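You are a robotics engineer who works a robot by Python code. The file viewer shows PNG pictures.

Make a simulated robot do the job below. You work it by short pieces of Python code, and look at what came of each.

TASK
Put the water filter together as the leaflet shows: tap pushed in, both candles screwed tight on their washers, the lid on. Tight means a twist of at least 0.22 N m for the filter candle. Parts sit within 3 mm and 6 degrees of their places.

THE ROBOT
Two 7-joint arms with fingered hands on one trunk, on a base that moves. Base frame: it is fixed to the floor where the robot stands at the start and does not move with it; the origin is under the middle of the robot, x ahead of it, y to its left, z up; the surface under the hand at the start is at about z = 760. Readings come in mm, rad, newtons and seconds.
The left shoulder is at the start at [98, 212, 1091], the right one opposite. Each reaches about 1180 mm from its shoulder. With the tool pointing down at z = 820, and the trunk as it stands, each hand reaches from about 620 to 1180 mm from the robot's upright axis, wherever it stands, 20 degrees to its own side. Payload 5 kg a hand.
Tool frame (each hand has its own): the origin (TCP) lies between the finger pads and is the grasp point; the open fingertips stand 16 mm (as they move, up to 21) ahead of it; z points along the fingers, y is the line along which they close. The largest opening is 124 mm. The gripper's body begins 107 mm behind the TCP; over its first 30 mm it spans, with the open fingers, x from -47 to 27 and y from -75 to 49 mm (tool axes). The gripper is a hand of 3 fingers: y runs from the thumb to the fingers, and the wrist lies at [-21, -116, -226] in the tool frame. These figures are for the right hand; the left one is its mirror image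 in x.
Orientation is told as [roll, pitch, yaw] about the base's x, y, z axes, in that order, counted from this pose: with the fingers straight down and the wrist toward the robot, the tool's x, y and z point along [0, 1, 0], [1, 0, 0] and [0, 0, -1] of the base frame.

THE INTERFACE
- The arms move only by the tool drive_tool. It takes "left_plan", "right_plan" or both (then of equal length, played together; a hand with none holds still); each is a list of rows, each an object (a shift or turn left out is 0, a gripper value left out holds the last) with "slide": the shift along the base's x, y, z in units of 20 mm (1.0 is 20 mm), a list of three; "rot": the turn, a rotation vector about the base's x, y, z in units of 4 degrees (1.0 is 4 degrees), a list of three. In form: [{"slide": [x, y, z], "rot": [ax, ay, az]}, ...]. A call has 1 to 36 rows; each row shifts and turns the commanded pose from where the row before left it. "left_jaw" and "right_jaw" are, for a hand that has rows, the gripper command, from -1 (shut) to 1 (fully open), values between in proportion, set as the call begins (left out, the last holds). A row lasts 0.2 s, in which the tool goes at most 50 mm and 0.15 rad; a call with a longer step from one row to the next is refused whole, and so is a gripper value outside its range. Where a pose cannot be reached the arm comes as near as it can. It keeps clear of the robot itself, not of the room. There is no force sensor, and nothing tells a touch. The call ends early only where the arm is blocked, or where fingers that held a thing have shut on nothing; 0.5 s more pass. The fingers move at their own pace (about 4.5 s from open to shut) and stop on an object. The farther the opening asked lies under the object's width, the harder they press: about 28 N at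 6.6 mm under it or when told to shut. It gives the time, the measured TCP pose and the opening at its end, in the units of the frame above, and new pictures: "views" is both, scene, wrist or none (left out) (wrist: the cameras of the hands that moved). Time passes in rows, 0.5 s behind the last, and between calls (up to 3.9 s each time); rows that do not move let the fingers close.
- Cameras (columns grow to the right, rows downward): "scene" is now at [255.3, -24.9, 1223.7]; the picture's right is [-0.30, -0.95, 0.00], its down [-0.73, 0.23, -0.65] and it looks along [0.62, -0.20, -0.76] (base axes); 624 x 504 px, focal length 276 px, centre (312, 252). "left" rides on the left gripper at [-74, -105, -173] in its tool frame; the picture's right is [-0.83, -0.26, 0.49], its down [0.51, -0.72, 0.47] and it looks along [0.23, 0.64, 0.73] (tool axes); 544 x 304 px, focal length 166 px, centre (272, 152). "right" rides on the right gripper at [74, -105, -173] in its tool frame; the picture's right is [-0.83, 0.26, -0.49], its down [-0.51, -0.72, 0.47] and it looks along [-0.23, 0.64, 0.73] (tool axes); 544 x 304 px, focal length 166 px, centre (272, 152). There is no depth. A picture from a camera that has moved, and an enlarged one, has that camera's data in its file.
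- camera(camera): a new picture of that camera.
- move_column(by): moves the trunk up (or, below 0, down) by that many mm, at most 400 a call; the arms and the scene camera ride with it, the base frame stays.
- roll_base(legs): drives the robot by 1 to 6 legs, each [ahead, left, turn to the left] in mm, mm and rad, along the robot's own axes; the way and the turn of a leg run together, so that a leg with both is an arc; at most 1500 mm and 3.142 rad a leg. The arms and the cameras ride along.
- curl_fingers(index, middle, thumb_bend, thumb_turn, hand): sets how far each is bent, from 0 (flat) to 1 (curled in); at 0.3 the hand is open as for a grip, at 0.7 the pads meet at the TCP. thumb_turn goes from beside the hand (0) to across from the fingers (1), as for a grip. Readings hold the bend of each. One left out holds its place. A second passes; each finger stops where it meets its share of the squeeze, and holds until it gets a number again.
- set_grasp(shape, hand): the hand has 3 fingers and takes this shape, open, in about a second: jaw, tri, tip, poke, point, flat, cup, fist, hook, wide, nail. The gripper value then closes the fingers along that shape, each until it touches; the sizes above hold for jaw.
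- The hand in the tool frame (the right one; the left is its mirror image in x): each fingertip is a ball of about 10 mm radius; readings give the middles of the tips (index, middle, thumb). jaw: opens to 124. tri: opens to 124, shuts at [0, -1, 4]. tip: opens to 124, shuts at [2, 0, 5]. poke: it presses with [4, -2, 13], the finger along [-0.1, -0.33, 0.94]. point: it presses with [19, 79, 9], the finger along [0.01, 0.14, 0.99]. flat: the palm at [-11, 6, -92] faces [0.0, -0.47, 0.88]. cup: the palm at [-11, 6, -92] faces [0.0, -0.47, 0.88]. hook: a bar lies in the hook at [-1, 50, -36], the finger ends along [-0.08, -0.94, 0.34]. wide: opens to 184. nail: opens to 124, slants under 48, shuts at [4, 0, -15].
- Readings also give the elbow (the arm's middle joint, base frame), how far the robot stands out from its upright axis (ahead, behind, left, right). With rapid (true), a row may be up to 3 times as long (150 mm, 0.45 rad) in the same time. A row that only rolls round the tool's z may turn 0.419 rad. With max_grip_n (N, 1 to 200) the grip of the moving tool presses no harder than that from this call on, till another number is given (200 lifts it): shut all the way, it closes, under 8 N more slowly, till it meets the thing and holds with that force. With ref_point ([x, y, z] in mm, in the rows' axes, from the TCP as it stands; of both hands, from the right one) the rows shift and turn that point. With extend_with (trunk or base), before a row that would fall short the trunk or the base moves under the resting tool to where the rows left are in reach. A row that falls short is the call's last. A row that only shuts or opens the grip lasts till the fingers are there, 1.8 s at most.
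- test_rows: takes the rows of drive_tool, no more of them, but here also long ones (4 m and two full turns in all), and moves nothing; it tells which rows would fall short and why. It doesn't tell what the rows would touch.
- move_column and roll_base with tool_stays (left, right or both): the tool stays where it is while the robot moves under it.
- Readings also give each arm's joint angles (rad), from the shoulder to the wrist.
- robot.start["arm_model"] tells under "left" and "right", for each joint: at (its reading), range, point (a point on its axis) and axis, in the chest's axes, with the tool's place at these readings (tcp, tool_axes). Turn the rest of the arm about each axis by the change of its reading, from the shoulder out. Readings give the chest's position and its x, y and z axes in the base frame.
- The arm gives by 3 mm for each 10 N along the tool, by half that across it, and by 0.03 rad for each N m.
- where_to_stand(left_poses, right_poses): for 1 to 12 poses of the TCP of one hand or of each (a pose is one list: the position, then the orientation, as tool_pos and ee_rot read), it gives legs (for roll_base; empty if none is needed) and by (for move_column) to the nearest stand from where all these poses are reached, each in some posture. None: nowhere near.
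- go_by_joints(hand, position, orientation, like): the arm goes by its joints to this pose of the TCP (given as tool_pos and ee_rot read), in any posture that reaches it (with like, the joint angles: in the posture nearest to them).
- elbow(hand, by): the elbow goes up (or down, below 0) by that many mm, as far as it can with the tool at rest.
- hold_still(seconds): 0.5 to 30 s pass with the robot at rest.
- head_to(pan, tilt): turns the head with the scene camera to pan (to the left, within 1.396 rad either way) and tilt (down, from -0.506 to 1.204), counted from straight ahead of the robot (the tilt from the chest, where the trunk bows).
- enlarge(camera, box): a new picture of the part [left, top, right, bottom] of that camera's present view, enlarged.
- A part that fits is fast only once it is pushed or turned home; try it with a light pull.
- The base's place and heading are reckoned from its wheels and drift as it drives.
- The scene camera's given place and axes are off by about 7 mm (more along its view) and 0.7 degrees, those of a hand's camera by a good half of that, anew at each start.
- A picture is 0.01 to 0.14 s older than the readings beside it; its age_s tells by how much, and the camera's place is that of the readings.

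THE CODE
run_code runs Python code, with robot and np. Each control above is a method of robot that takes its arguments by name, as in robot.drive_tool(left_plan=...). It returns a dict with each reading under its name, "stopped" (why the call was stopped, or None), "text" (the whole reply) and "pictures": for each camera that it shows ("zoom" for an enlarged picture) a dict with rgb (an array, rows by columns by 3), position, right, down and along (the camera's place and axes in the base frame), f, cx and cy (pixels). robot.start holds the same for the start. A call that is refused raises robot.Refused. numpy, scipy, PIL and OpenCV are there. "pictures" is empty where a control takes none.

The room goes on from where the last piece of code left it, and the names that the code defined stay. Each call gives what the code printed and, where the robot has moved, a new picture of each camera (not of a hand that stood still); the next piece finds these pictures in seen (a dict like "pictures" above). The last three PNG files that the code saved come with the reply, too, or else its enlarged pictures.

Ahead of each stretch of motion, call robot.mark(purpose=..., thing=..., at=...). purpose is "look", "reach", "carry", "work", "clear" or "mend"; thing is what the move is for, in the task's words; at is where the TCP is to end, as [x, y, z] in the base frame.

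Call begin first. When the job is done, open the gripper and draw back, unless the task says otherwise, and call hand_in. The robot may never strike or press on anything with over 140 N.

Request:
begin()

```text
The code runs in /workdir/runs/start0.
clock: 0.0
left_tool_pos: [631.1, 266.7, 1024.5]
left_ee_rot: [0.0, 0.0, 0.0]
left_finger_gap: 123.6
left_shape: jaw
left_bend: [0.3, 0.3, 0.3, 0.97]
left_fingertips: [[-9.3, 70.8, 4.4], [15.8, 70.7, 5.1], [-0.2, -71.8, 2.6]]
left_joint angles: [1.625, 0.916, -0.424, 2.272, 1.087, -1.955, 0.862]
left_elbow: [371.4, 581.9, 957.5]
right_tool_pos: [640.8, -335.7, 1048.7]
right_ee_rot: [0.0, 0.002, 0.0]
right_finger_gap: 123.7
right_shape: jaw
right_bend: [0.3, 0.3, 0.3, 0.97]
right_fingertips: [[10.0, 70.3, 3.7], [-15.9, 71.7, 5.1], [-0.2, -71.9, 2.2]]
right_joint angles: [1.672, 1.115, -0.463, 2.189, -1.93, 1.791, -2.37]
right_elbow: [307.8, -633.1, 1007.1]
trunk travel left (down, up): [-280.0, 284.0]
robot x, y, heading: [1.3, 3.3, -0.0]
stands out: [737.0, 297.0, 678.0, 730.0]
chest position: [82.1, 0.6, 1102.4]
chest axes: [[0.8098, 0.0, -0.5867], [0.0, 1.0, 0.0], [0.5867, 0.0, 0.8098]]
head pan, tilt: [-0.307, 0.866]
at 0 s; pictures: scene, right, left
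```

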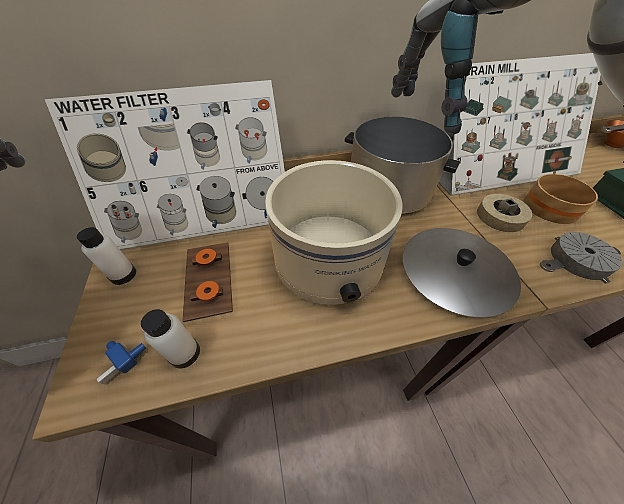

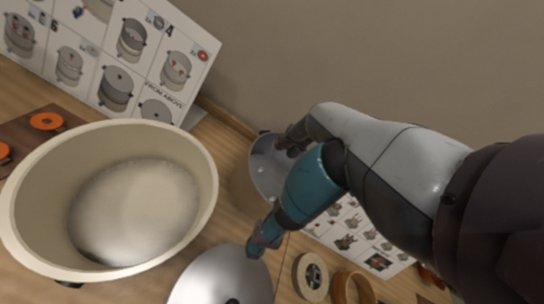

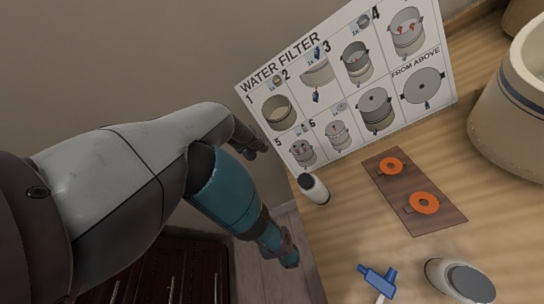

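```python
from PIL import Image
import json
def save(p,name):
    Image.fromarray(p['rgb']).save(name)
print(robot.start.keys())
for k,v in robot.start['pictures'].items():
    print(k,{a:b for a,b in v.items() if a!='rgb'})
r=robot.enlarge(camera='scene',box=[45,80,175,185]); save(r['pictures']['zoom'],'a.png'); print(r['pictures']['zoom']['rgb'].shape)
r=robot.enlarge(camera='scene',box=[160,80,290,185]); save(r['pictures']['zoom'],'b.png')
r=robot.enlarge(camera='scene',box=[75,160,205,265]); save(r['pictures']['zoom'],'c.png')
print(r['text'])
print(robot.start['arm_model'])
```

```text
dict_keys(['stopped', 'text', 'clock', 'left_tool_pos', 'left_ee_rot', 'left_finger_gap', 'left_shape', 'left_bend', 'left_fingertips', 'left_joint angles', 'left_elbow', 'right_tool_pos', 'right_ee_rot', 'right_finger_gap', 'right_shape', 'right_bend', 'right_fingertips', 'right_joint angles', 'right_elbow', 'trunk travel left (down, up)', 'robot x, y, heading', 'stands out', 'chest position', 'chest axes', 'head pan, tilt', 'pictures', 'arm_model'])
scene {'position': array([ 255.3,  -24.9, 1223.7]), 'right': array([-0.3018, -0.9534,  0.    ]), 'down': array([-0.7263,  0.2299, -0.6478]), 'along': array([ 0.6176, -0.1955, -0.7618]), 'f': 275.5, 'cx': 312.0, 'cy': 252.0, 'age_s': 0.05}
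right {'position': array([ 536.9, -261.9, 1222.6]), 'right': array([ 0.2611, -0.8297,  0.4933]), 'down': array([-0.7216, -0.5072, -0.4712]), 'along': array([ 0.6412, -0.2329, -0.7311]), 'f': 165.5, 'cx': 272.0, 'cy': 152.0, 'age_s': 0.049}
left {'position': array([ 525.4,  192.7, 1199.1]), 'right': array([-0.2613, -0.8302, -0.4924]), 'down': array([-0.722 ,  0.5066, -0.471 ]), 'along': array([ 0.6406,  0.2324, -0.7318]), 'f': 165.5, 'cx': 272.0, 'cy': 152.0, 'age_s': 0.048}
(504, 624, 3)
4.80 times; it has an f, cx and cy of its own
{'left': {'at': [1.62455, 0.91647, -0.42324, 2.27294, 1.08734, -1.95547, 0.86149], 'range': [[-1.15192, 2.96706], [-0.40143, 2.56563], [-2.56563, 2.56563], [0.03491, 2.51327], [-2.86234, 2.86234], [-2.00713, 2.00713], [-3.00197, 3.00197]], 'point': [[20.0, 127.9, 0.0], [20.0, 211.7, 0.0], [107.2, 325.6, 4.7], [320.7, 582.3, 49.0], [318.1, 498.9, 168.5], [263.6, 287.7, 374.9], [316.2, 287.7, 358.8]], 'axis': [[0.0, -1.0, 0.0], [-0.0537, 0.0, 0.9986], [-0.6078, -0.7934, -0.0327], [0.7444, -0.555, -0.3713], [0.1814, 0.7033, -0.6874], [-0.2229, -0.6514, -0.7253], [-0.9559, 0.0, 0.2937]], 'slides': [False, False, False, False, False, False, False], 'tcp': [489.7, 266.4, 260.2], 'tool_axes': [[0.0, 1.0, -0.0001], [0.8098, 0.0, 0.5866], [0.5866, 0.0, -0.8098]]}, 'right': {'at': [1.6715, 1.11561, -0.46181, 2.18934, -1.92964, 1.79001, -2.37051], 'range': [[-1.15192, 2.96706], [-0.40143, 2.56563], [-2.56563, 2.56563], [0.03491, 2.51327], [-2.86234, 2.86234], [-2.00713, 2.00713], [-3.00197, 3.00197]], 'point': [[20.0, -128.0, 0.0], [20.0, -211.7, 0.0], [82.8, -340.6, 6.3], [240.3, -634.4, 54.6], [259.2, -560.4, 178.8], [258.4, -356.1, 398.8], [311.0, -356.1, 382.7]], 'axis': [[0.0, -1.0, 0.0], [0.1005, 0.0, -0.9949], [0.4374, -0.8982, 0.0442], [-0.8448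, -0.3936, 0.3626], [-0.0025, 0.6805, 0.7328], [-0.2043, 0.717, -0.6665], [0.956, -0.0003, -0.2933]], 'slides': [False, False, False, False, False, False, False], 'tcp': [484.5, -334.8, 284.2], 'tool_axes': [[0.0002, 1.0, -0.0003], [0.8096, 0.0, 0.587], [0.587, -0.0004, -0.8096]]}}
at 0 s; pictures: a.png, b.png, c.png
```

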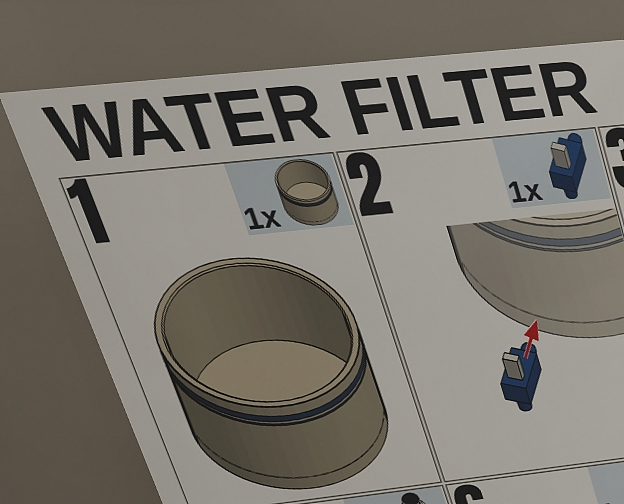

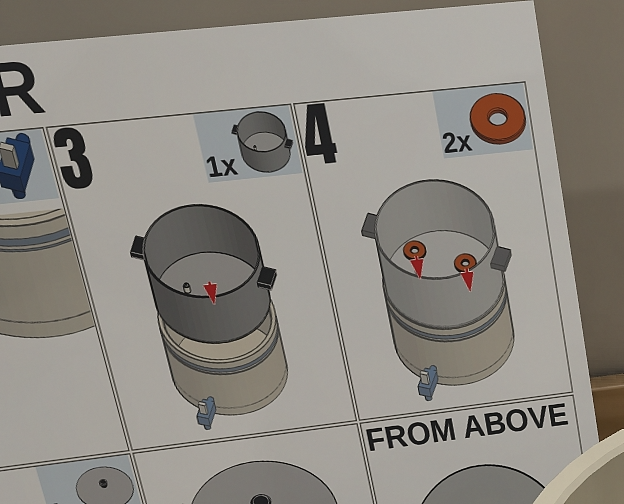

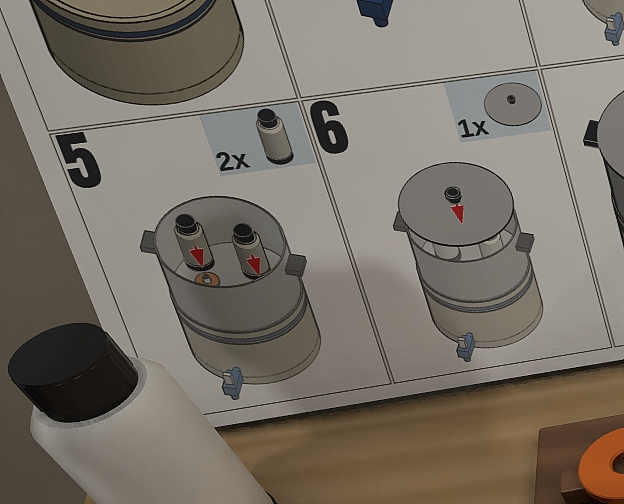

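```python
def zoom(cam,box,name):
    r=robot.enlarge(camera=cam,box=box); p=r['pictures']['zoom']; save(p,name); return p
z1=zoom('scene',[185,155,289,239],'a.png')
z2=zoom('left',[340,30,470,140],'b.png')
z3=zoom('scene',[80,300,205,400],'c.png')
```

```text
at 0 s; pictures: a.png, b.png, c.png
```

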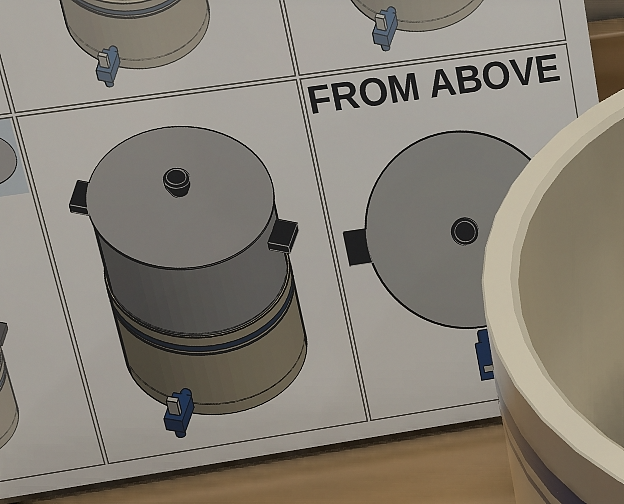

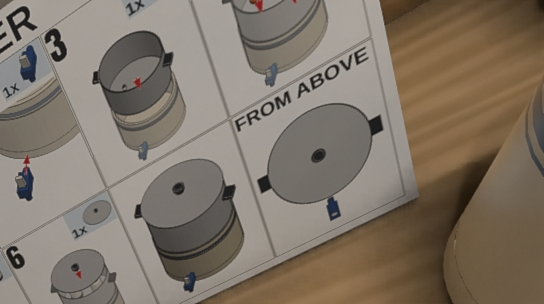

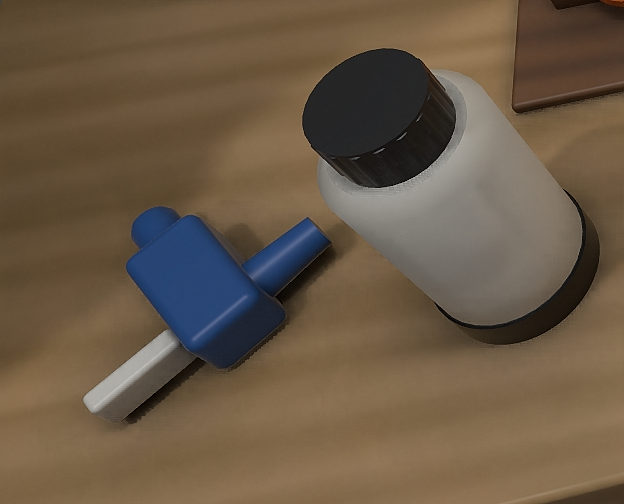

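```python
z4=zoom('scene',[245,150,440,315],'a.png')
z5=zoom('scene',[330,105,475,222],'b.png')
z6=zoom('scene',[155,238,260,322],'c.png')
```

```text
at 0 s; pictures: a.png, b.png, c.png
```

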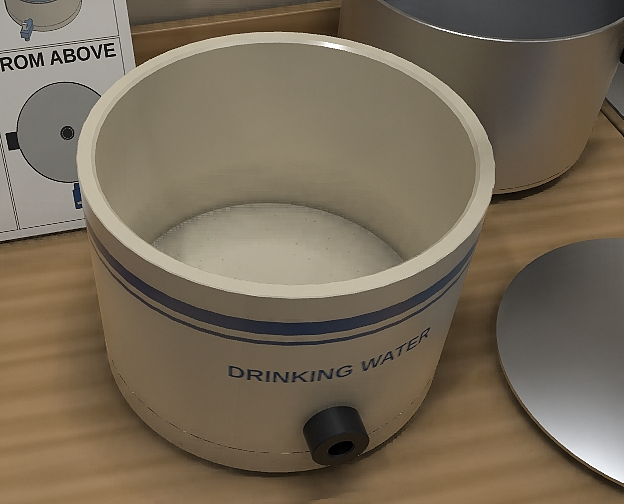

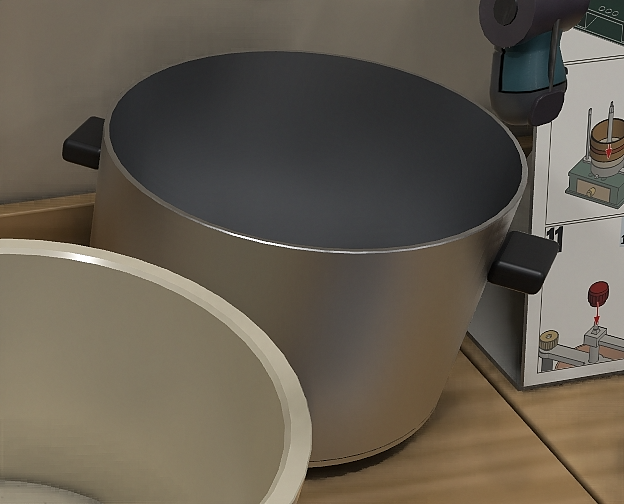

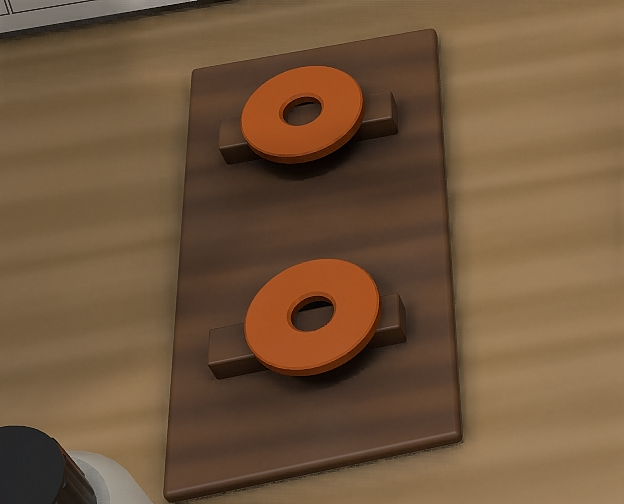

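```python
import cv2
from scipy.spatial.transform import Rotation as Rot
from scipy.optimize import least_squares
np.set_printoptions(precision=2,suppress=True,linewidth=150)
def ray(p,u,v):
    d=np.array(p['along'])+np.array(p['right'])*(u-p['cx'])/p['f']+np.array(p['down'])*(v-p['cy'])/p['f']
    return np.array(p['position'],float),d/np.linalg.norm(d)
def onz(p,u,v,z):
    o,d=ray(p,u,v); return o+d*(z-o[2])/d[2]
def proj(p,X):
    X=np.array(X,float)-p['position']
    a=X@p['along']
    return np.stack([p['cx']+p['f']*(X@p['right'])/a,p['cy']+p['f']*(X@p['down'])/a],-1)
def tri(obs):
    A=np.zeros((3,3));b=np.zeros(3)
    for p,u,v in obs:
        o,d=ray(p,u,v);M=np.eye(3)-np.outer(d,d);A+=M;b+=M@o
    X=np.linalg.solve(A,b)
    res=[]
    for p,u,v in obs:
        o,d=ray(p,u,v);res.append(round(float(np.linalg.norm(np.cross(X-o,d))),1))
    return X,res
S0=robot.start['pictures']
l1=zoom('left',[340,135,476,245],'a.png')
l2=zoom('left',[345,225,505,304],'b.png')
r1=zoom('right',[0,105,300,304],'c.png')
for p in (l1,l2,r1): print(p['rgb'].shape,p['f'],p['cx'],p['cy'])
```

```text
(304, 544, 3) 457.3 -103.9 47.0
(304, 544, 3) 562.6 -248.2 -212.8
(304, 544, 3) 252.8 415.5 71.8
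at 0 s; pictures: a.png, b.png, c.png
```

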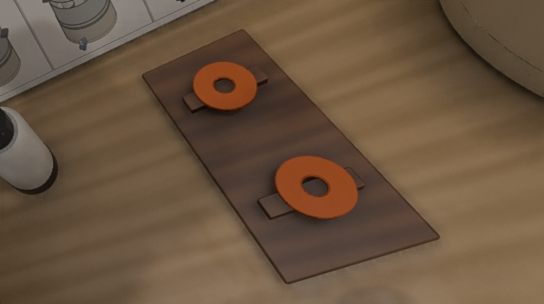

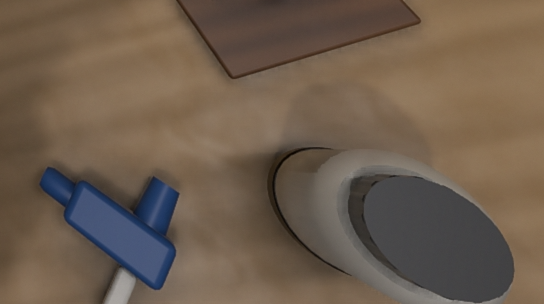

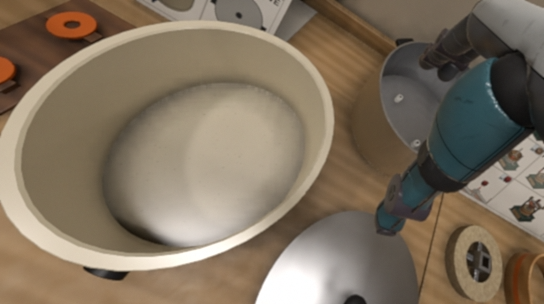

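```python
print('far washer',tri([(z6,302,111),(l1,224,85),(r1,72,24)]),tri([(z6,302,111),(l1,224,85)]),tri([(l1,224,85),(r1,72,24)]))
print('near washer',tri([(z6,313,313),(l1,315,186)]))
for a,b in [((193,69),(142,75)),((435,29),(243,29)),((461,436),(439,236)),((165,495),(287,281))]:
    print(tri([(z6,*a),(l1,*b)]))
print('table front', onz(S0['scene'],33,437,760),onz(S0['scene'],549,310,760), 'back',onz(S0['scene'],300,165,760))
for nm,(u,v) in dict(spoutend=(320,231),levertip=(95,410),stem=(145,215),b1=(128,266),b2=(192,214),b3=(262,292),b4=(193,350)).items():
    print(nm,onz(z3,u,v,775),onz(z3,u,v,790))
for nm,(u,v) in dict(spoutend=(166,184),stem=(46,175),b1=(65,217),b2=(85,181),b3=(176,243),b4=(159,289)).items():
    print(nm,onz(l2,u,v,775),onz(l2,u,v,790))
print('candle1 top',tri([(z3,366,102),(l2,438,240)]))
```

```text
far washer (array([676.09,  74.29, 776.57]), [3.1, 3.6, 4.3]) (array([670.34,  74.74, 781.85]), [1.4, 1.4]) (array([676.33,  72.39, 778.39]), [3.5, 3.5])
near washer (array([581.68,  76.38, 784.17]), [0.9, 0.9])
(array([717.4 , 115.95, 766.01]), [0.7, 0.7])
(array([711.76,  27.72, 765.94]), [1.6, 1.6])
(array([533.65,  39.06, 769.08]), [1.4, 1.4])
(array([539.54, 126.29, 770.09]), [0.9, 0.9])
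table front [424.04 333.25 760.  ] [ 361.17 -524.27  760.  ] back [ 971.03 -213.44  760.  ]
spoutend [508.47 186.91 775.  ] [500.01 179.83 790.  ]
levertip [469.47 248.37 775.  ] [462.31 239.23 790.  ]
stem [532.   243.16 775.  ] [522.75 234.2  790.  ]
b1 [514.92 245.84 775.  ] [506.24 236.79 790.  ]
b2 [527.62 228.21 775.  ] [518.52 219.75 790.  ]
b3 [492.63 203.26 775.  ] [484.7  195.64 790.  ]
b4 [479.7  222.12 775.  ] [472.19 213.86 790.  ]
spoutend [507.26 186.31 775.  ] [507.91 186.53 790.  ]
stem [527.43 240.3  775.  ] [527.36 238.61 790.  ]
b1 [507.87 241.53 775.  ] [508.49 239.8  790.  ]
b2 [519.28 222.57 775.  ] [519.5  221.52 790.  ]
b3 [485.02 197.52 775.  ] [486.45 197.35 790.  ]
b4 [471.27 216.14 775.  ] [473.19 215.31 790.  ]
candle1 top (array([478.37, 124.79, 887.77]), [0.2, 0.2])
at 0 s; pictures: none, as the robot has not moved
```

```python
import time
def circ_on(p,pts,z):
    P=np.array([onz(p,u,v,z)[:2] for u,v in pts])
    A=np.c_[2*P,np.ones(len(P))];b=(P**2).sum(1)
    s=np.linalg.lstsq(A,b,rcond=None)[0];r=np.sqrt(s[2]+s[0]**2+s[1]**2)
    return s[:2],round(r,1),round(float(np.std(np.linalg.norm(P-s[:2],axis=1))),2)
crs=[(77,165),(100,97),(160,53),(270,31),(380,50),(460,98),(495,170),(470,229),(400,279),(290,298),(180,277),(105,226)]
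crr=[(0,150),(30,88),(100,42),(190,21),(280,40),(325,85),(334,125),(305,190),(240,242),(130,271),(50,252),(8,210)]
for z in (890,900,910,920):
    print(z,circ_on(z4,crs,z),circ_on(r1,crr,z))
print('crock bottom',circ_on(z4,[(112,385),(150,430),(200,459),(270,473),(380,448),(420,400)],760))
pts=[(104,130),(130,87),(200,58),(280,50),(380,62),(470,100),(528,170),(500,215),(440,243),(350,254),(250,242),(160,203),(115,160)]
for z in (890,900,910,920): print(z,circ_on(z5,pts,z))
z7=zoom('scene',[320,268,382,318],'a.png')
z8=zoom('scene',[395,218,530,327],'b.png')
z9=zoom('scene',[90,333,156,386],'c.png')
```

```text
890 (array([ 645.7 , -190.65]), np.float64(128.9), 0.58) (array([ 618.45, -167.2 ]), np.float64(129.4), 0.88)
900 (array([ 634.  , -185.69]), np.float64(125.1), 0.56) (array([ 616.  , -170.05]), np.float64(125.5), 0.85)
910 (array([ 622.3 , -180.72]), np.float64(121.2), 0.54) (array([ 613.55, -172.9 ]), np.float64(121.6), 0.82)
920 (array([ 610.6 , -175.75]), np.float64(117.3), 0.52) (array([ 611.1 , -175.75]), np.float64(117.7), 0.8)
crock bottom (array([ 606.53, -173.17]), np.float64(117.6), 1.12)
890 (array([ 810.94, -433.4 ]), np.float64(116.7), 1.12)
900 (array([ 794.29, -421.16]), np.float64(113.3), 1.09)
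910 (array([ 777.63, -408.92]), np.float64(109.8), 1.05)
920 (array([ 760.98, -396.68]), np.float64(106.3), 1.02)
at 0 s; pictures: a.png, b.png, c.png
```

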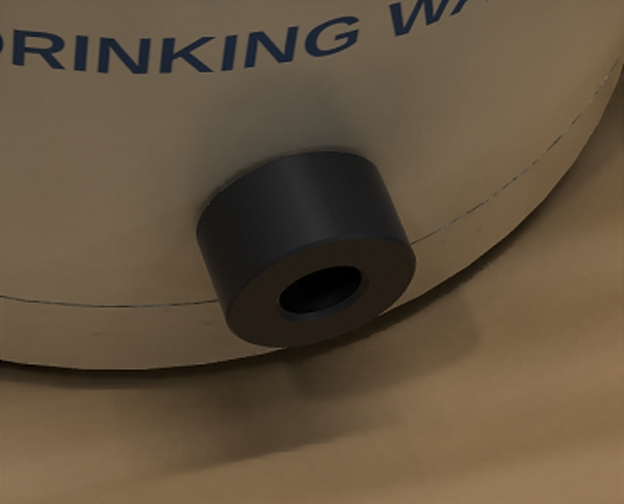

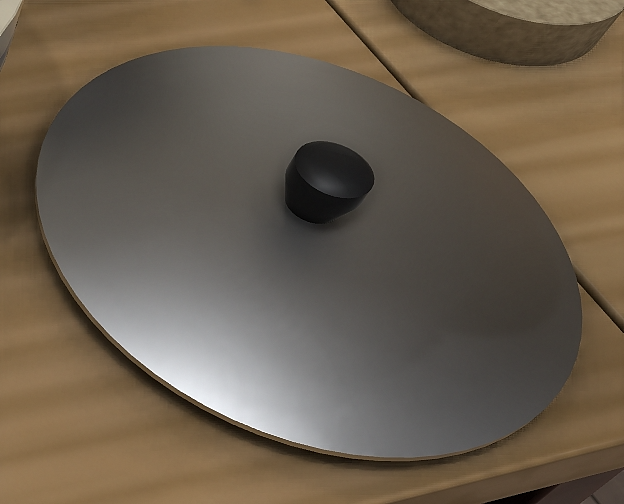

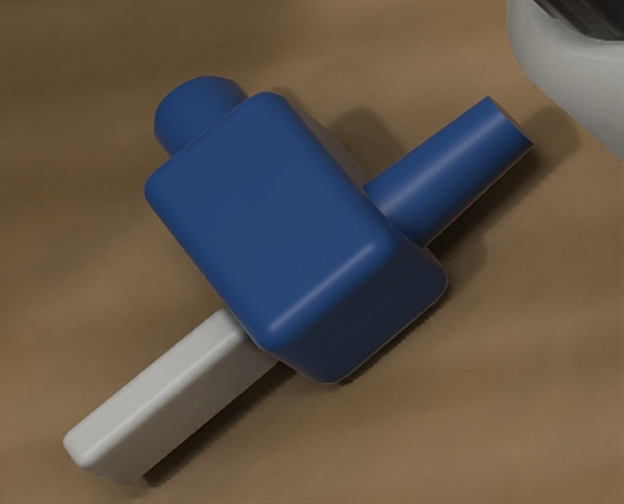

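```python
def onplane(p,u,v,P0,n):
    o,d=ray(p,u,v); return o+d*((P0-o)@n)/(d@n)
C=np.array([610.,-175.5])
face=[(226,318),(240,282),(290,248),(350,234),(400,241),(416,262),(400,298),(350,334),(285,348),(245,340)]
hole=[(279,300),(295,279),(335,266),(362,279),(345,303),(305,315)]
basep=[(196,225),(215,192),(270,160),(330,151),(372,160)]
def f(x):
    ph,z,d,r=x;n=np.array([np.cos(ph),np.sin(ph),0]);P=np.r_[C,z]+n*d;res=[]
    for u,v in face: res.append(np.linalg.norm(onplane(z7,u,v,P,n)-P)-r)
    for u,v in basep:
        o,dd=ray(z7,u,v);oc=o[:2]-C;a=dd[:2]@dd[:2];b=oc@dd[:2];c=oc@oc-117.4**2
        t=(-b-np.sqrt(b*b-a*c))/a;X=o+t*dd-P
        res.append(np.linalg.norm(X-n*(X@n))-r)
    return res
s=least_squares(f,[np.pi,810,135,16]);print(s.x,np.degrees(s.x[0]),np.array(s.fun))
ph,z,d,r=s.x;n=np.array([np.cos(ph),np.sin(ph),0]);P=np.r_[C,z]+n*d;print('socket',P,n)
print([round(np.linalg.norm(onplane(z7,u,v,P,n)-P),1) for u,v in hole])
lid=[(36,180),(60,112),(130,60),(220,45),(330,62),(430,108),(520,183),(581,310),(550,398),(480,445),(400,457),(280,436),(160,373),(70,282)]
for z in (765,770,775): print('lid',z,circ_on(z8,lid,z))
for z in (795,800,805,810,815): print('knob',z,circ_on(z8,[(294,158),(305,144),(325,141),(355,151),(374,177),(365,194),(345,198),(312,186)],z))
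# tap
for nm,(u,v),z in [('TL',(143,187),788),('TR',(268,88),788),('BR',(392,243),788),('BL',(268,348),788),('botBR',(452,285),760),('botBL',(332,388),760),('sp1',(489,96),778),('sp2',(534,143),770),('lev1',(62,440),782),('lev2',(84,468),782),('lev3',(135,488),766),('levroot',(225,308),782)]:
    print(nm,onz(z9,u,v,z))
z10=zoom('scene',[65,220,152,290],'a.png')
l3=zoom('left',[270,160,360,211],'b.png')
r2=zoom('right',[220,120,380,210],'c.png')
```

```text
[  3.09 804.26 134.72  17.79] 176.83572436700211 [-0.41  0.74  1.08 -0.07 -0.53 -0.37  0.24  1.35  0.09 -0.84 -0.95 -0.34  0.69 -0.4  -0.27]
socket [ 475.49 -168.06  804.26] [-1.    0.06  0.  ]
[np.float64(7.8), np.float64(8.5), np.float64(8.0), np.float64(7.5), np.float64(7.8), np.float64(7.2)]
lid 765 (array([ 496.33, -424.46]), np.float64(114.9), 0.47)
lid 770 (array([ 493.7 , -420.11]), np.float64(113.6), 0.47)
lid 775 (array([ 491.07, -415.75]), np.float64(112.4), 0.46)
knob 795 (array([ 501.54, -432.94]), np.float64(16.4), 0.12)
knob 800 (array([ 498.67, -428.18]), np.float64(16.2), 0.12)
knob 805 (array([ 495.8 , -423.42]), np.float64(16.0), 0.12)
knob 810 (array([ 492.92, -418.66]), np.float64(15.8), 0.12)
knob 815 (array([ 490.05, -413.9 ]), np.float64(15.7), 0.12)
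TL [507.95 238.83 788.  ]
TR [520.21 221.12 788.  ]
BR [485.34 198.1  788.  ]
BL [473.3  215.43 788.  ]
botBR [489.16 201.74 760.  ]
botBL [476.89 219.65 760.  ]
sp1 [513.02 189.63 778.  ]
sp2 [506.12 185.23 770.  ]
lev1 [470.79 248.24 782.  ]
lev2 [465.1  244.15 782.  ]
lev3 [466.8 245.4 766. ]
levroot [485.36 226.34 782.  ]
at 0 s; pictures: a.png, b.png, c.png
```

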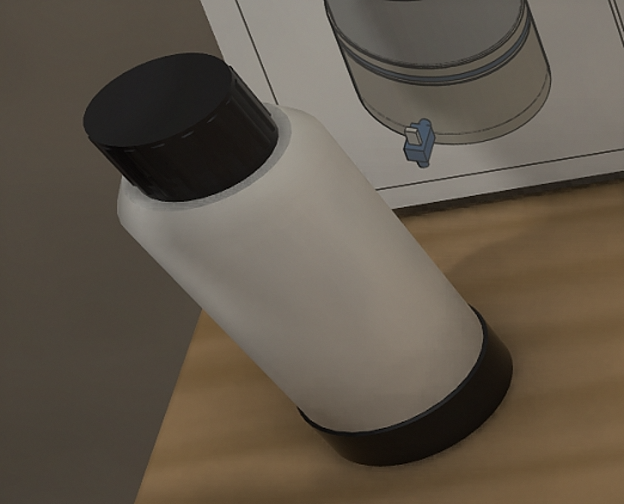

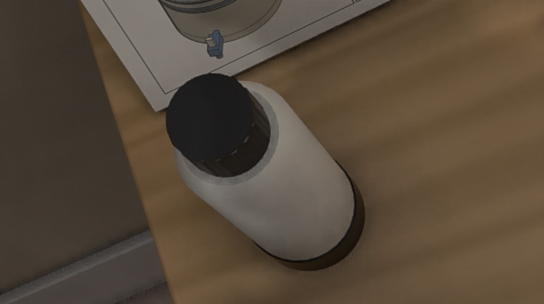

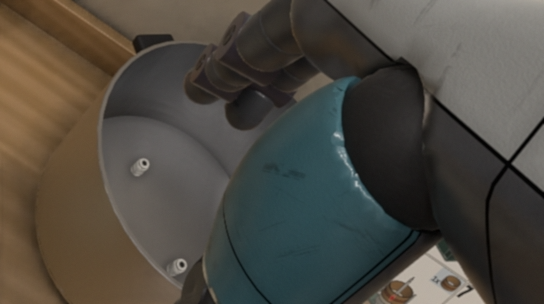

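```python
AM=robot.start['arm_model']
R0=np.array([[0,1,0],[1,0,0],[0,0,-1.]]).T
def rpy2R(r): return Rot.from_euler('xyz',r).as_matrix()@R0
def R2rpy(R): return Rot.from_matrix(R@R0.T).as_euler('xyz')
def Rz(d): return Rot.from_euler('z',d,degrees=True).as_matrix()
def Rx(d): return Rot.from_euler('x',d,degrees=True).as_matrix()
def Ry(d): return Rot.from_euler('y',d,degrees=True).as_matrix()
def rod(a,t):
    K=np.array([[0,-a[2],a[1]],[a[2],0,-a[0]],[-a[1],a[0],0]]);return np.eye(3)+np.sin(t)*K+(1-np.cos(t))*K@K
ST=robot.start
def chest(st): return np.array(st['chest position']),np.array(st['chest axes']).T
_AM={h:{k:np.array(v,float) for k,v in AM[h].items()} for h in AM}
for h in _AM: _AM[h]['axis']/=np.linalg.norm(_AM[h]['axis'],axis=1)[:,None]
def fk(h,q,ch,pts=False):
    m=_AM[h];R=np.eye(3);t=np.zeros(3);P=[]
    for i in range(7):
        P.append(R@m['point'][i]+t)
        Ri=rod(m['axis'][i],q[i]-m['at'][i]);ti=m['point'][i]-Ri@m['point'][i]
        t=R@ti+t;R=R@Ri
    p=ch[0]+ch[1]@(R@m['tcp']+t);Rt=ch[1]@R@m['tool_axes'].T
    if pts: return p,Rt,[ch[0]+ch[1]@x for x in P]
    return p,Rt
def ik(h,p,R,q0,ch,w=0.5):
    m=_AM[h];lo=m['range'][:,0]+0.03;hi=m['range'][:,1]-0.03
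    q0=np.clip(q0,lo+1e-4,hi-1e-4)
    def f(q):
        pp,RR=fk(h,q,ch)
        return np.r_[pp-p,300*Rot.from_matrix(RR@R.T).as_rotvec(),w*(q-q0)]
    s=least_squares(f,q0,bounds=(lo,hi),max_nfev=60)
    return s.x,np.linalg.norm(s.fun[:6])
for h in ('left','right'):
    print(fk(h,ST[h+'_joint angles'],chest(ST),True))
def pose(h,st=None):
    st=st or ST
    return np.array(st[h+'_tool_pos'],float),rpy2R(st[h+'_ee_rot'])
def longrows(p,R,wps):
    rows=[]
    for pp,RR in wps:
        rows.append({'slide':((np.array(pp)-p)/20).tolist(),'rot':(np.degrees(Rot.from_matrix(RR@R.T).as_rotvec())/4).tolist()});p=np.array(pp,float);R=RR
    return rows
pL,RL=pose('left');pR,RR=pose('right')
print(robot.test_rows(left_plan=longrows(pL,RL,[([506,226,850],Rz(33)@R0),([506,226,780],Rz(33)@R0)]))['text'])
print(robot.test_rows(left_plan=longrows(pL,RL,[([506,226,850],Rz(-147)@R0),([506,226,780],Rz(-147)@R0)]))['text'])
Rins=Rz(-3)@Ry(-25)@Rz(90)@R0
print(Rins)
print(robot.test_rows(right_plan=longrows(pR,RR,[([420,-165,900],Rins),([420,-165,804],Rins),([455,-167,804],Rins)]))['text'])
for nm,(u,v) in dict(h1=(85,135),h2=(527,252)).items():
    print(nm,[onz(z5,u,v,z) for z in (880,890,900)])
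print('h1',tri([(z5,90,117),(r2,172,35)]),tri([(z5,62,143),(r2,137,35)]))
potr=[(100,125),(108,85),(135,55),(180,42),(101,170),(118,220),(150,265),(178,292)]
for z in (890,900,910,920): print(z,circ_on(z5,pts,z),circ_on(r2,potr,z))
for z in (780,790,800): print(onz(r2,144,163,z),onz(r2,180,264,z))
```

```text
(array([ 631.73,  266.81, 1025.78]), array([[-0.,  1., -0.],
       [ 1.,  0., -0.],
       [-0., -0., -1.]]), [array([  98.3 ,  128.5 , 1090.67]), array([  98.3 ,  212.3 , 1090.67]), array([ 171.73,  326.16, 1043.32]), array([370.77, 582.74, 953.93]), array([ 438.84,  499.37, 1052.2 ]), array([ 515.95,  288.22, 1251.32]), array([ 549.09,  288.2 , 1207.41])])
(array([ 641.26, -334.08, 1047.94]), array([[ 0.,  1., -0.],
       [ 1., -0., -0.],
       [-0., -0., -1.]]), [array([  98.3 , -127.4 , 1090.67]), array([  98.3 , -211.1 , 1090.67]), array([ 152.93, -339.96, 1058.91]), array([ 309.01, -633.65, 1005.57]), array([ 397.21, -559.6 , 1095.  ]), array([ 525.66, -355.24, 1273.54]), array([ 558.76, -355.27, 1229.6 ])])
left hand would fall short: row 1, 2 (row 1: joint 4 at its end (1 is at the shoulder); short by 98.0 mm and 0.244 rad; the last pose is in reach with the trunk moved by 100.0 mm; with extend_with the robot looks for a place from which the rows are in reach)
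left fingertips at the last pose, as now bent (base frame): [[570.0, 257.0, 778.0], [557.0, 278.0, 777.0], [446.0, 186.0, 780.0]]
every row is in reach
left fingertips at the last pose, as now bent (base frame): [[441.0, 195.0, 778.0], [455.0, 174.0, 777.0], [566.0, 265.0, 780.0]]
[[-0.91  0.05  0.42]
 [ 0.05  1.   -0.02]
 [-0.42  0.   -0.91]]
right hand would fall short: row 1, 2, 3 (row 1: joint 4 at its end (1 is at the shoulder); short by 169.0 mm and 0.838 rad; the last pose is in reach with the trunk moved by 150.0 mm; with extend_with the robot looks for a place from which the rows are in reach)
right fingertips at the last pose, as now bent (base frame): [[452.0, -95.0, 797.0], [475.0, -95.0, 806.0], [452.0, -238.0, 802.0]]
h1 [array([ 873.7 , -321.53,  880.  ]), array([ 855.71, -312.9 ,  890.  ]), array([ 837.72, -304.27,  900.  ])]
h2 [array([ 687.99, -493.82,  880.  ]), array([ 675.4 , -480.17,  890.  ]), array([ 662.81, -466.53,  900.  ])]
h1 (array([ 925.31, -347.06,  863.91]), [1.4, 1.4]) (array([ 898.94, -317.06,  864.57]), [1.7, 1.7])
890 (array([ 810.94, -433.4 ]), np.float64(116.7), 1.12) (array([ 808.75, -430.97]), np.float64(120.8), 0.92)
900 (array([ 794.29, -421.16]), np.float64(113.3), 1.09) (array([ 800.58, -425.88]), np.float64(117.2), 0.9)
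910 (array([ 777.63, -408.92]), np.float64(109.8), 1.05) (array([ 792.4, -420.8]), np.float64(113.5), 0.87)
920 (array([ 760.98, -396.68]), np.float64(106.3), 1.02) (array([ 784.23, -415.72]), np.float64(109.9), 0.84)
[ 841.2  -389.79  780.  ] [ 763.89 -456.5   780.  ]
[ 834.32 -386.9   790.  ] [ 758.76 -452.1   790.  ]
[ 827.45 -384.01  800.  ] [ 753.63 -447.7   800.  ]
at 0 s; pictures: scene
```

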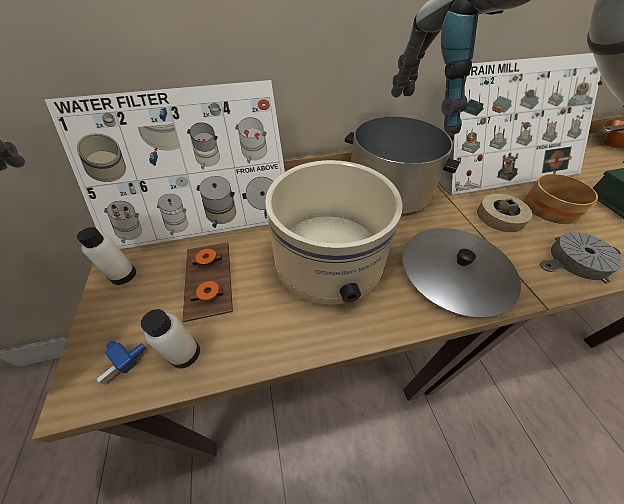

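```python
def fkJ(h,q,ch):
    m=_AM[h];R=ch[1].copy();t=ch[0].copy();P=np.zeros((7,3));A=np.zeros((7,3))
    for i in range(7):
        P[i]=R@m['point'][i]+t;A[i]=R@m['axis'][i]
        Ri=rod(m['axis'][i],q[i]-m['at'][i]);ti=m['point'][i]-Ri@m['point'][i]
        t=R@ti+t;R=R@Ri
    p=R@m['tcp']+t;Rt=R@m['tool_axes'].T
    J=np.vstack([np.cross(A,p-P).T,300*A.T])
    return p,Rt,J,P
def rv(R):
    v=np.array([R[2,1]-R[1,2],R[0,2]-R[2,0],R[1,0]-R[0,1]])/2;s=np.linalg.norm(v);c=(np.trace(R)-1)/2
    return v*(np.arctan2(s,c)/s if s>1e-9 else 1)
def ikf(h,p,R,q,ch,it=6):
    m=_AM[h];lo=m['range'][:,0]+0.03;hi=m['range'][:,1]-0.03;q=np.array(q,float)
    for k in range(it):
        pp,RR,J,P=fkJ(h,q,ch);e=np.r_[p-pp,300*rv(R@RR.T)]
        if np.linalg.norm(e)<0.5: break
        dq=J.T@np.linalg.solve(J@J.T+100*np.eye(6),e)
        bad=((q+dq>hi)|(q+dq<lo))
        if bad.any():
            d0=np.where(bad,np.clip(q+dq,lo,hi)-q,0);J2=J*(~bad)
            dq=d0+J2.T@np.linalg.solve(J2@J2.T+100*np.eye(6),e-J@d0)
        q=np.clip(q+dq*min(1,0.4/np.abs(dq).max()),lo,hi)
    pp,RR,J,P=fkJ(h,q,ch)
    return q,np.linalg.norm(np.r_[p-pp,300*rv(R@RR.T)]),P
def follow(h,q,ch,p1,R1):
    p0,Ra,_,P=fkJ(h,np.array(q,float),ch);v=Rot.from_matrix(R1@Ra.T).as_rotvec();a=np.linalg.norm(v)
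    n=int(max(1,np.ceil(a/0.25),np.ceil(np.linalg.norm(p1-p0)/70)));tr=0;emax=0
    for i in range(1,n+1):
        q2,e,P=ikf(h,p0+(p1-p0)*i/n,rod(v/max(a,1e-9),a*i/n)@Ra,q,ch);tr+=np.linalg.norm(q2-q);q=q2;emax=max(emax,e)
    return q,emax,tr,P
def margin(h,q):
    r=_AM[h]['range'];return min((q-r[:,0]).min(),(r[:,1]-q).min())
tl=np.radians(24)
GLa=np.array([[0,1,0],[1,0,0],[0,0,-1.]]).T
GLb=np.array([[0,-1,0],[-1,0,0],[0,0,-1.]]).T
zz=np.array([np.sin(tl),-np.cos(tl),0]);yy=np.array([0,0,-1.]);GR=np.c_[np.cross(yy,zz),yy,zz]
Tpick=Rz(33.5);Tfin=Rz(-3)@Rx(90)
rng=np.random.default_rng(0)
t0=time.time()
for back in (230,):
  ch=(chest(ST)[0]+[-back,0,0],chest(ST)[1])
  for nm,GL in (('a',GLa),('b',GLb)):
    ql,e,tr,P=follow('left',ST['left_joint angles'],ch,np.array([504,224,776.]),Tpick@GL);print(nm,'pick',ql,e,tr,P[3])
    out=[]
    for T in Rot.random(500,random_state=1).as_matrix():
        p=np.array([rng.uniform(330,430),rng.uniform(-100,50),rng.uniform(930,1000)])
        q1,e1,t1,P1=follow('left',ql,ch,p,T@GL)
        if e1>2: continue
        q2,e2,t2,P2=follow('right',ST['right_joint angles'],ch,p,T@GR)
        if e2>2: continue
        q3,e3,t3,P3=follow('right',q2,ch,np.array([450,-167,804.]),Tfin@GR)
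        if e3>2: continue
        out.append((t1+t2+t3,p,T,q1,q2,q3,P1,P2,(t1,t2,t3)))
    out.sort(key=lambda x:x[0])
    for o in out[:6]:
        print(np.round(o[-1],1),o[1],'s',o[2][:,0],'u',o[2][:,1],'w',o[2][:,2]);print('    ',o[3],o[4],o[5]);print('    ',o[6][3],o[6][5],o[7][3],o[7][5])
print(time.time()-t0)
```

```text
a pick [ 1.39  0.72 -0.77  2.06  0.43 -1.91  1.33] 0.05808694188430206 0.972951164603258 [149.13 507.13 836.95]
[2.7 3.5 2.6] [429.17  37.88 950.29] s [-0.56  0.37 -0.74] u [-0.81 -0.06  0.59] w [0.18 0.93 0.33]
     [ 1.81  0.71 -0.96  1.74  2.11 -1.74  2.93] [ 2.39  0.34 -1.59  2.01 -1.68  1.97  0.46] [ 1.8   1.11 -1.26  2.12 -1.71  0.86  2.44]
     [230.27 501.66 966.55] [ 516.78  202.44 1123.52] [ 322.78 -337.17 1178.67] [ 316.75  105.67 1168.19]
[3.2 3.4 2.7] [414.12 -56.98 966.49] s [-0.73  0.49 -0.47] u [-0.58 -0.08  0.81] w [0.36 0.87 0.34]
     [ 2.15  0.54 -1.45  1.53  2.51 -1.69  2.96] [ 2.42  0.57 -1.56  1.97 -1.36  1.93  0.29] [ 2.08  1.13 -1.6   2.12 -1.66  0.73  2.46]
     [ 296.71  427.72 1075.94] [ 568.25   79.94 1115.67] [ 280.24 -438.13 1185.25] [ 384.51   -8.57 1214.49]
[2.8 4.1 2.6] [358.09   9.61 969.77] s [-0.58  0.43 -0.69] u [-0.65  0.26  0.71] w [0.49 0.86 0.13]
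     [ 1.95  0.7  -1.22  1.72  2.45 -1.75  2.7 ] [ 2.64  0.25 -1.8   1.96 -1.18  1.93  0.7 ] [ 2.39  1.1  -1.97  2.12 -1.6   0.58  2.48]
     [ 246.44  495.32 1006.6 ] [ 521.4   159.37 1094.9 ] [ 298.71 -297.73 1284.13] [ 316.11  134.26 1187.53]
[3.1 4.4 2.2] [379.8  -50.36 954.32] s [-0.26  0.77 -0.58] u [-0.47  0.43  0.77] w [0.84 0.47 0.25]
     [ 2.42  0.3  -1.91  1.37  2.62 -1.97  2.16] [ 2.59  0.44 -1.81  1.91 -1.06  1.8   0.99] [ 2.4   1.1  -1.98  2.12 -1.59  0.57  2.48]
     [ 326.47  322.32 1180.84] [ 589.83  -23.52 1095.4 ] [ 284.69 -383.75 1254.98] [ 394.87   40.61 1191.43]
[2.6 4.8 2.8] [421.31 -10.2  936.87] s [-0.39  0.37 -0.84] u [-0.5   0.68  0.53] w [ 0.77  0.63 -0.08]
     [ 2.05  0.48 -1.46  1.32  2.5  -1.96  2.01] [ 2.7   0.02 -2.14  1.62 -1.    1.97  0.81] [ 2.83  0.91 -2.54  2.12 -1.38  0.26  2.41]
     [ 304.06  403.53 1029.81] [ 629.65  103.11 1029.03] [ 298.28 -190.81 1302.55] [ 430.63  182.03 1103.23]
[2.1 5.5 2.7] [395.51  37.05 934.57] s [-0.07  0.15 -0.99] u [-0.54  0.83  0.17] w [0.84 0.54 0.02]
     [ 1.83  0.59 -1.08  1.52  2.2  -1.96  1.81] [ 2.74 -0.24 -2.26  1.57 -0.94  1.97  1.14] [ 2.83  0.91 -2.54  2.12 -1.38  0.26  2.41]
     [262.83 450.68 957.69] [ 581.76  159.7  1057.08] [ 272.9   -72.57 1308.15] [ 382.12  266.14 1044.33]
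b pick [ 1.72  0.66 -0.97  1.4   1.79 -1.98 -1.78] 0.0841549760173119 3.2575654804136196 [230.04 481.23 926.4 ]
[2.8 2.6 2.2] [416.1   38.12 963.89] s [-0.65  0.63 -0.43] u [-0.76 -0.59  0.28] w [-0.07  0.51  0.86]
     [ 1.57  0.95 -0.79  2.22  1.36 -0.85  0.38] [ 1.55  0.42 -0.67  2.28 -2.14  1.95  0.01] [ 1.05  0.17  0.05  2.12 -2.26  1.95  1.99]
     [124.83 586.22 934.02] [ 340.92  237.97 1102.23] [ 240.24 -385.16  842.57] [ 291.39  -74.93 1154.64]
[2.7 2.6 2.4] [412.85 -63.1  977.19] s [-0.66  0.75  0.04] u [-0.75 -0.65 -0.11] w [-0.05 -0.1   0.99]
     [ 1.96  0.48 -1.03  2.09  1.15 -1.61  0.54] [ 1.09  0.68 -0.23  2.33 -1.8   1.32 -0.17] [ 1.05  0.34 -0.06  2.12 -2.15  1.81  2.1 ]
     [ 298.56  406.65 1005.43] [ 341.11   15.26 1208.57] [  66.38 -506.08  768.27] [ 292.21 -268.59 1066.36]
[2.7 2.8 2.5] [372.84 -37.71 935.98] s [-0.68  0.64  0.36] u [-0.66 -0.75  0.06] w [ 0.31 -0.2   0.93]
     [ 1.96  0.48 -1.09  2.01  1.39 -1.75  0.7 ] [ 1.1   0.78 -0.36  2.27 -1.48  1.24 -0.09] [ 1.14  0.71 -0.35  2.12 -1.94  1.45  2.28]
     [ 299.45  404.67 1005.42] [ 376.77    7.74 1186.33] [  56.84 -537.23  793.55] [ 314.79 -266.46 1031.03]
[3.5 2.2 2.5] [410.08   3.61 972.  ] s [-0.69  0.51 -0.51] u [-0.63 -0.77  0.1 ] w [-0.34  0.39  0.85]
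     [ 1.5   0.8  -0.75  2.4   0.76 -1.1   0.73] [ 1.38  0.52 -0.5   2.35 -2.13  1.75 -0.38] [ 1.05  0.14  0.07  2.12 -2.29  1.98  1.97]
     [155.37 537.56 885.82] [ 265.77  167.38 1102.71] [ 180.72 -434.5   803.14] [ 283.84 -152.18 1128.58]
[2.5 3.  2.8] [416.98 -85.21 932.74] s [-0.52  0.63  0.58] u [-0.84 -0.5  -0.21] w [ 0.16 -0.59  0.79]
     [ 2.07  0.21 -1.23  1.73  1.28 -1.98  0.38] [ 0.78  0.7  -0.17  2.26 -1.49  0.87 -0.2 ] [ 1.08  0.56 -0.22  2.12 -2.01  1.6   2.22]
     [ 340.82  278.28 1040.36] [ 410.55 -135.62 1182.09] [ -40.05 -515.04  730.94] [ 291.91 -306.75  937.49]
[3.1 2.6 2.6] [352.3  -34.26 968.79] s [-0.83  0.56  0.08] u [-0.52 -0.81  0.28] w [0.22 0.19 0.96]
     [ 1.89  0.66 -0.98  2.22  1.32 -1.47  0.95] [ 1.48  0.82 -0.59  2.26 -1.42  1.51 -0.08] [ 1.26  0.88 -0.57  2.12 -1.85  1.25  2.35]
     [252.09 482.46 991.29] [ 317.17   90.76 1187.74] [ 144.76 -548.32  890.57] [ 326.18 -225.83 1134.18]
13.181313514709473
at 0 s; pictures: none, as the robot has not moved
```

```python
def P6(p,R): return list(map(float,p))+list(map(float,R2rpy(R)))
Th=Rz(125)
Lp=[P6([504,224,776],Tpick@GLb),P6([450,0,1000],Th@GLb)]
Rp=[P6([450,0,1000],Th@GR),P6([420,-165,804],Tfin@GR),P6([455,-167,804],Tfin@GR)]
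print(robot.where_to_stand(left_poses=Lp,right_poses=Rp)['text'])
Lp2=[P6([897,-342,865],Rz(-49)@R0),P6([617,-48,1020],R0)]
Rp2=[P6([703,-510,865],Rz(-49)@R0),P6([603,-304,1020],R0)]
print(robot.where_to_stand(left_poses=Lp2,right_poses=Rp2)['text'])
print(robot.where_to_stand(left_poses=Lp+Lp2,right_poses=Rp+Rp2)['text'])
print(robot.where_to_stand(left_poses=[P6([582,76,785],R0),P6([478,125,880],R0),P6([612,-125,930],R0),P6([612,-225,1200],R0)])['text'])
```

```text
code10:5: UserWarning: Gimbal lock detected. Setting third angle to zero since it is not possible to uniquely determine all angles.
  Rp=[P6([450,0,1000],Th@GR),P6([420,-165,804],Tfin@GR),P6([455,-167,804],Tfin@GR)]
legs: [[-150.0, 0.0, 0.0]]
by: 0.0
legs: [[150.0, 0.0, 0.0]]
by: -100.0
legs: [[0.0, -300.0, 0.0], [0.0, 0.0, -0.262]]
by: 0.0
legs: []
by: 200.0
at 0 s; pictures: scene
```

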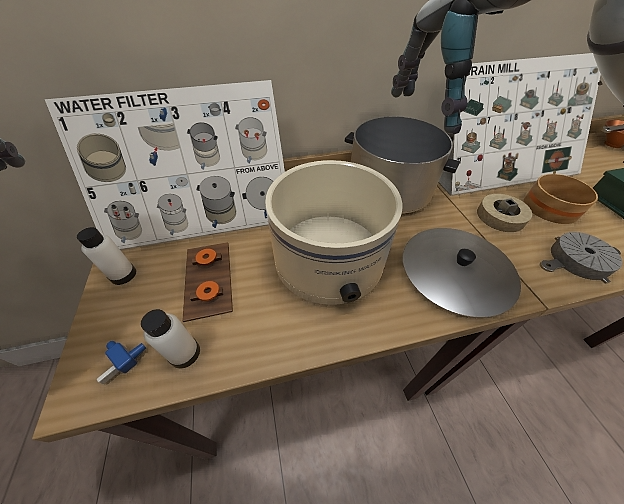

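```python
def tiles(cam,n=3,box=None):
    W,H=(624,504) if cam=='scene' else (544,304)
    l,t,r_,b=box or (0,0,W,H);out=[]
    for i in range(n):
        for j in range(n):
            bx=[round(l+(r_-l)*i/n),round(t+(b-t)*j/n),round(l+(r_-l)*(i+1)/n),round(t+(b-t)*(j+1)/n)]
            out.append(robot.enlarge(camera=cam,box=bx)['pictures']['zoom'])
    return out
def mosaic(cam,n=4):
    W,H=(624,504) if cam=='scene' else (544,304)
    ts=tiles(cam,n);img=np.zeros((H*n,W*n,3),np.uint8);k=0
    for i in range(n):
        for j in range(n):
            img[j*H:(j+1)*H,i*W:(i+1)*W]=ts[k]['rgb'];k+=1
    p=dict(ts[0]);p['rgb']=img;p['cam']=cam
    return p
M0={c:mosaic(c) for c in ('scene','left','right')}
print([(M0[c]['f'],M0[c]['cx'],M0[c]['cy']) for c in M0])
robot.mark(purpose='reach',thing='tap',at=[504,224,860])
ST=robot.move_column(by=200,tool_stays='both');print(ST['text'])
ST=robot.head_to(pan=0.1,tilt=1.1);print(ST['text'][-400:])
p=ST['pictures']['scene'];print({a:b for a,b in p.items() if a!='rgb'})
save(M0['left'],'a.png')
```

```text
[(1102.1, 1248.0, 1008.0), (661.9, 1088.0, 608.0), (661.9, 1088.0, 608.0)]
clock: 3.7
left_tool_pos: [631.5, 266.3, 1026.1]
left_ee_rot: [0.0, 0.002, 0.0]
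left_finger_gap: 123.6
left_shape: jaw
left_bend: [0.3, 0.3, 0.3, 0.97]
left_fingertips: [[-9.3, 70.8, 4.4], [15.8, 70.7, 5.1], [-0.2, -71.8, 2.6]]
left_joint angles: [1.049, 1.002, -0.579, 2.243, 0.792, -1.553, 0.857]
left_elbow: [251.1, 604.2, 1090.2]
right_tool_pos: [640.8, -336.0, 1048.0]
right_ee_rot: [0.0, 0.002, 0.0]
right_finger_gap: 123.7
right_shape: jaw
right_bend: [0.3, 0.3, 0.3, 0.97]
right_fingertips: [[10.0, 70.3, 3.7], [-15.9, 71.7, 5.1], [-0.2, -71.9, 2.2]]
right_joint angles: [1.129, 1.194, -0.646, 2.182, -2.197, 1.384, -2.328]
right_elbow: [210.1, -648.8, 1165.9]
trunk travel left (down, up): [-480.0, 84.0]
robot x, y, heading: [1.3, 3.3, -0.0]
stands out: [737.0, 260.0, 699.0, 742.0]
chest position: [40.0, 0.1, 1297.9]
chest axes: [[0.925, 0.0, -0.3799], [0.0, 1.0, 0.0], [0.3799, 0.0, 0.925]]
head pan, tilt: [-0.307, 0.866]
], [-0.2, -71.9, 2.2]]
right_joint angles: [1.129, 1.194, -0.644, 2.182, -2.197, 1.386, -2.328]
right_elbow: [210.1, -648.8, 1165.9]
trunk travel left (down, up): [-480.0, 84.0]
robot x, y, heading: [1.3, 3.3, -0.0]
stands out: [737.0, 260.0, 699.0, 742.0]
chest position: [39.7, 0.1, 1297.9]
chest axes: [[0.9251, 0.0, -0.3797], [0.0, 1.0, 0.0], [0.3797, 0.0, 0.9251]]
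head pan, tilt: [0.099, 1.098]
{'position': array([ 179.4,    6.7, 1421.5]), 'right': array([ 0.1 , -0.99,  0.  ]), 'down': array([-0.89, -0.09, -0.45]), 'along': array([ 0.45,  0.05, -0.89]), 'f': 275.5, 'cx': 312.0, 'cy': 252.0, 'age_s': 0.025}
at 5 s; pictures: scene
```

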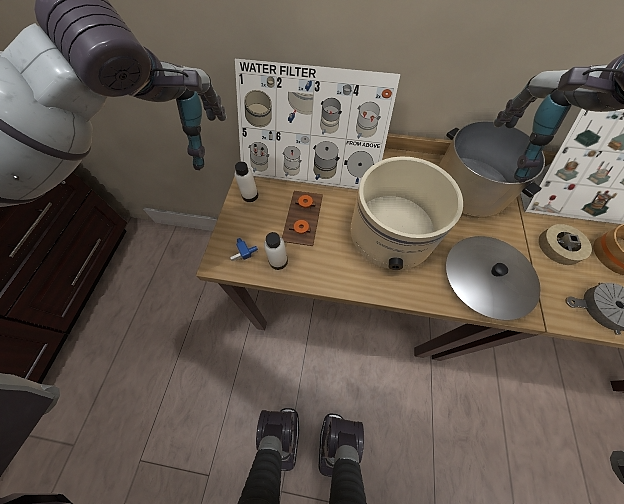

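```python
M1={'scene':mosaic('scene')}
s1=ST['pictures']['scene']
print('cabinet',onz(s1,130,225,0),onz(s1,50,380,0))
a=tri([(S0['scene'],45,99),(s1,234,58.5),(S0['left'],234,84)]);b=tri([(S0['scene'],271.5,80.5),(s1,401,73.5)]);c=tri([(l3,156,112),(s1,241,171)])
print(a,b,onz(l3,156,112,760))
A_=a[0];B_=b[0];C_=onz(l3,156,112,760)
e1=(B_-A_);e1[2]=0;e1/=np.linalg.norm(e1);e2=C_-A_;e2-=e1*(e2@e1);print(np.linalg.norm(e2),np.linalg.norm(B_-A_));e2/=np.linalg.norm(e2)
PL={'leaf':(A_,e1,e2,420,260),'table':(np.array([950,350,760.]),np.array([0,-1.,0]),np.array([-1.,0,0]),900,600)}
def rect(p,pl,sc=2):
    O,e1,e2,W,H=pl
    uu,vv=np.meshgrid((np.arange(int(W*sc))+.5)/sc,(np.arange(int(H*sc))+.5)/sc)
    X=O+uu[...,None]*e1+vv[...,None]*e2
    q=proj(p,X)-0.5;q[((X-p['position'])@p['along'])<1]=-10
    return cv2.remap(p['rgb'],q[...,0].astype(np.float32),q[...,1].astype(np.float32),cv2.INTER_CUBIC)
V=[M0['scene'],M1['scene'],M0['left'],M0['right']]
ims=[rect(v,PL['leaf'],1.5) for v in V]
Image.fromarray(np.vstack([np.hstack(ims[:2]),np.hstack(ims[2:])])).save('a.png')
ims=[rect(v,PL['table'],0.8) for v in V]
Image.fromarray(np.vstack([np.hstack(ims[:2]),np.hstack(ims[2:])])).save('b.png')
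```

```text
cabinet [ 974.89 1202.23    0.  ] [ 109.61 1232.74   -0.  ]
(array([ 914.37,  277.65, 1025.3 ]), [3.5, 4.7, 7.3]) (array([ 898.62, -140.52, 1016.74]), [1.0, 1.0]) [768.7  290.88 760.  ]
302.8487976156844 418.547938914189
at 5 s; pictures: a.png, b.png
```

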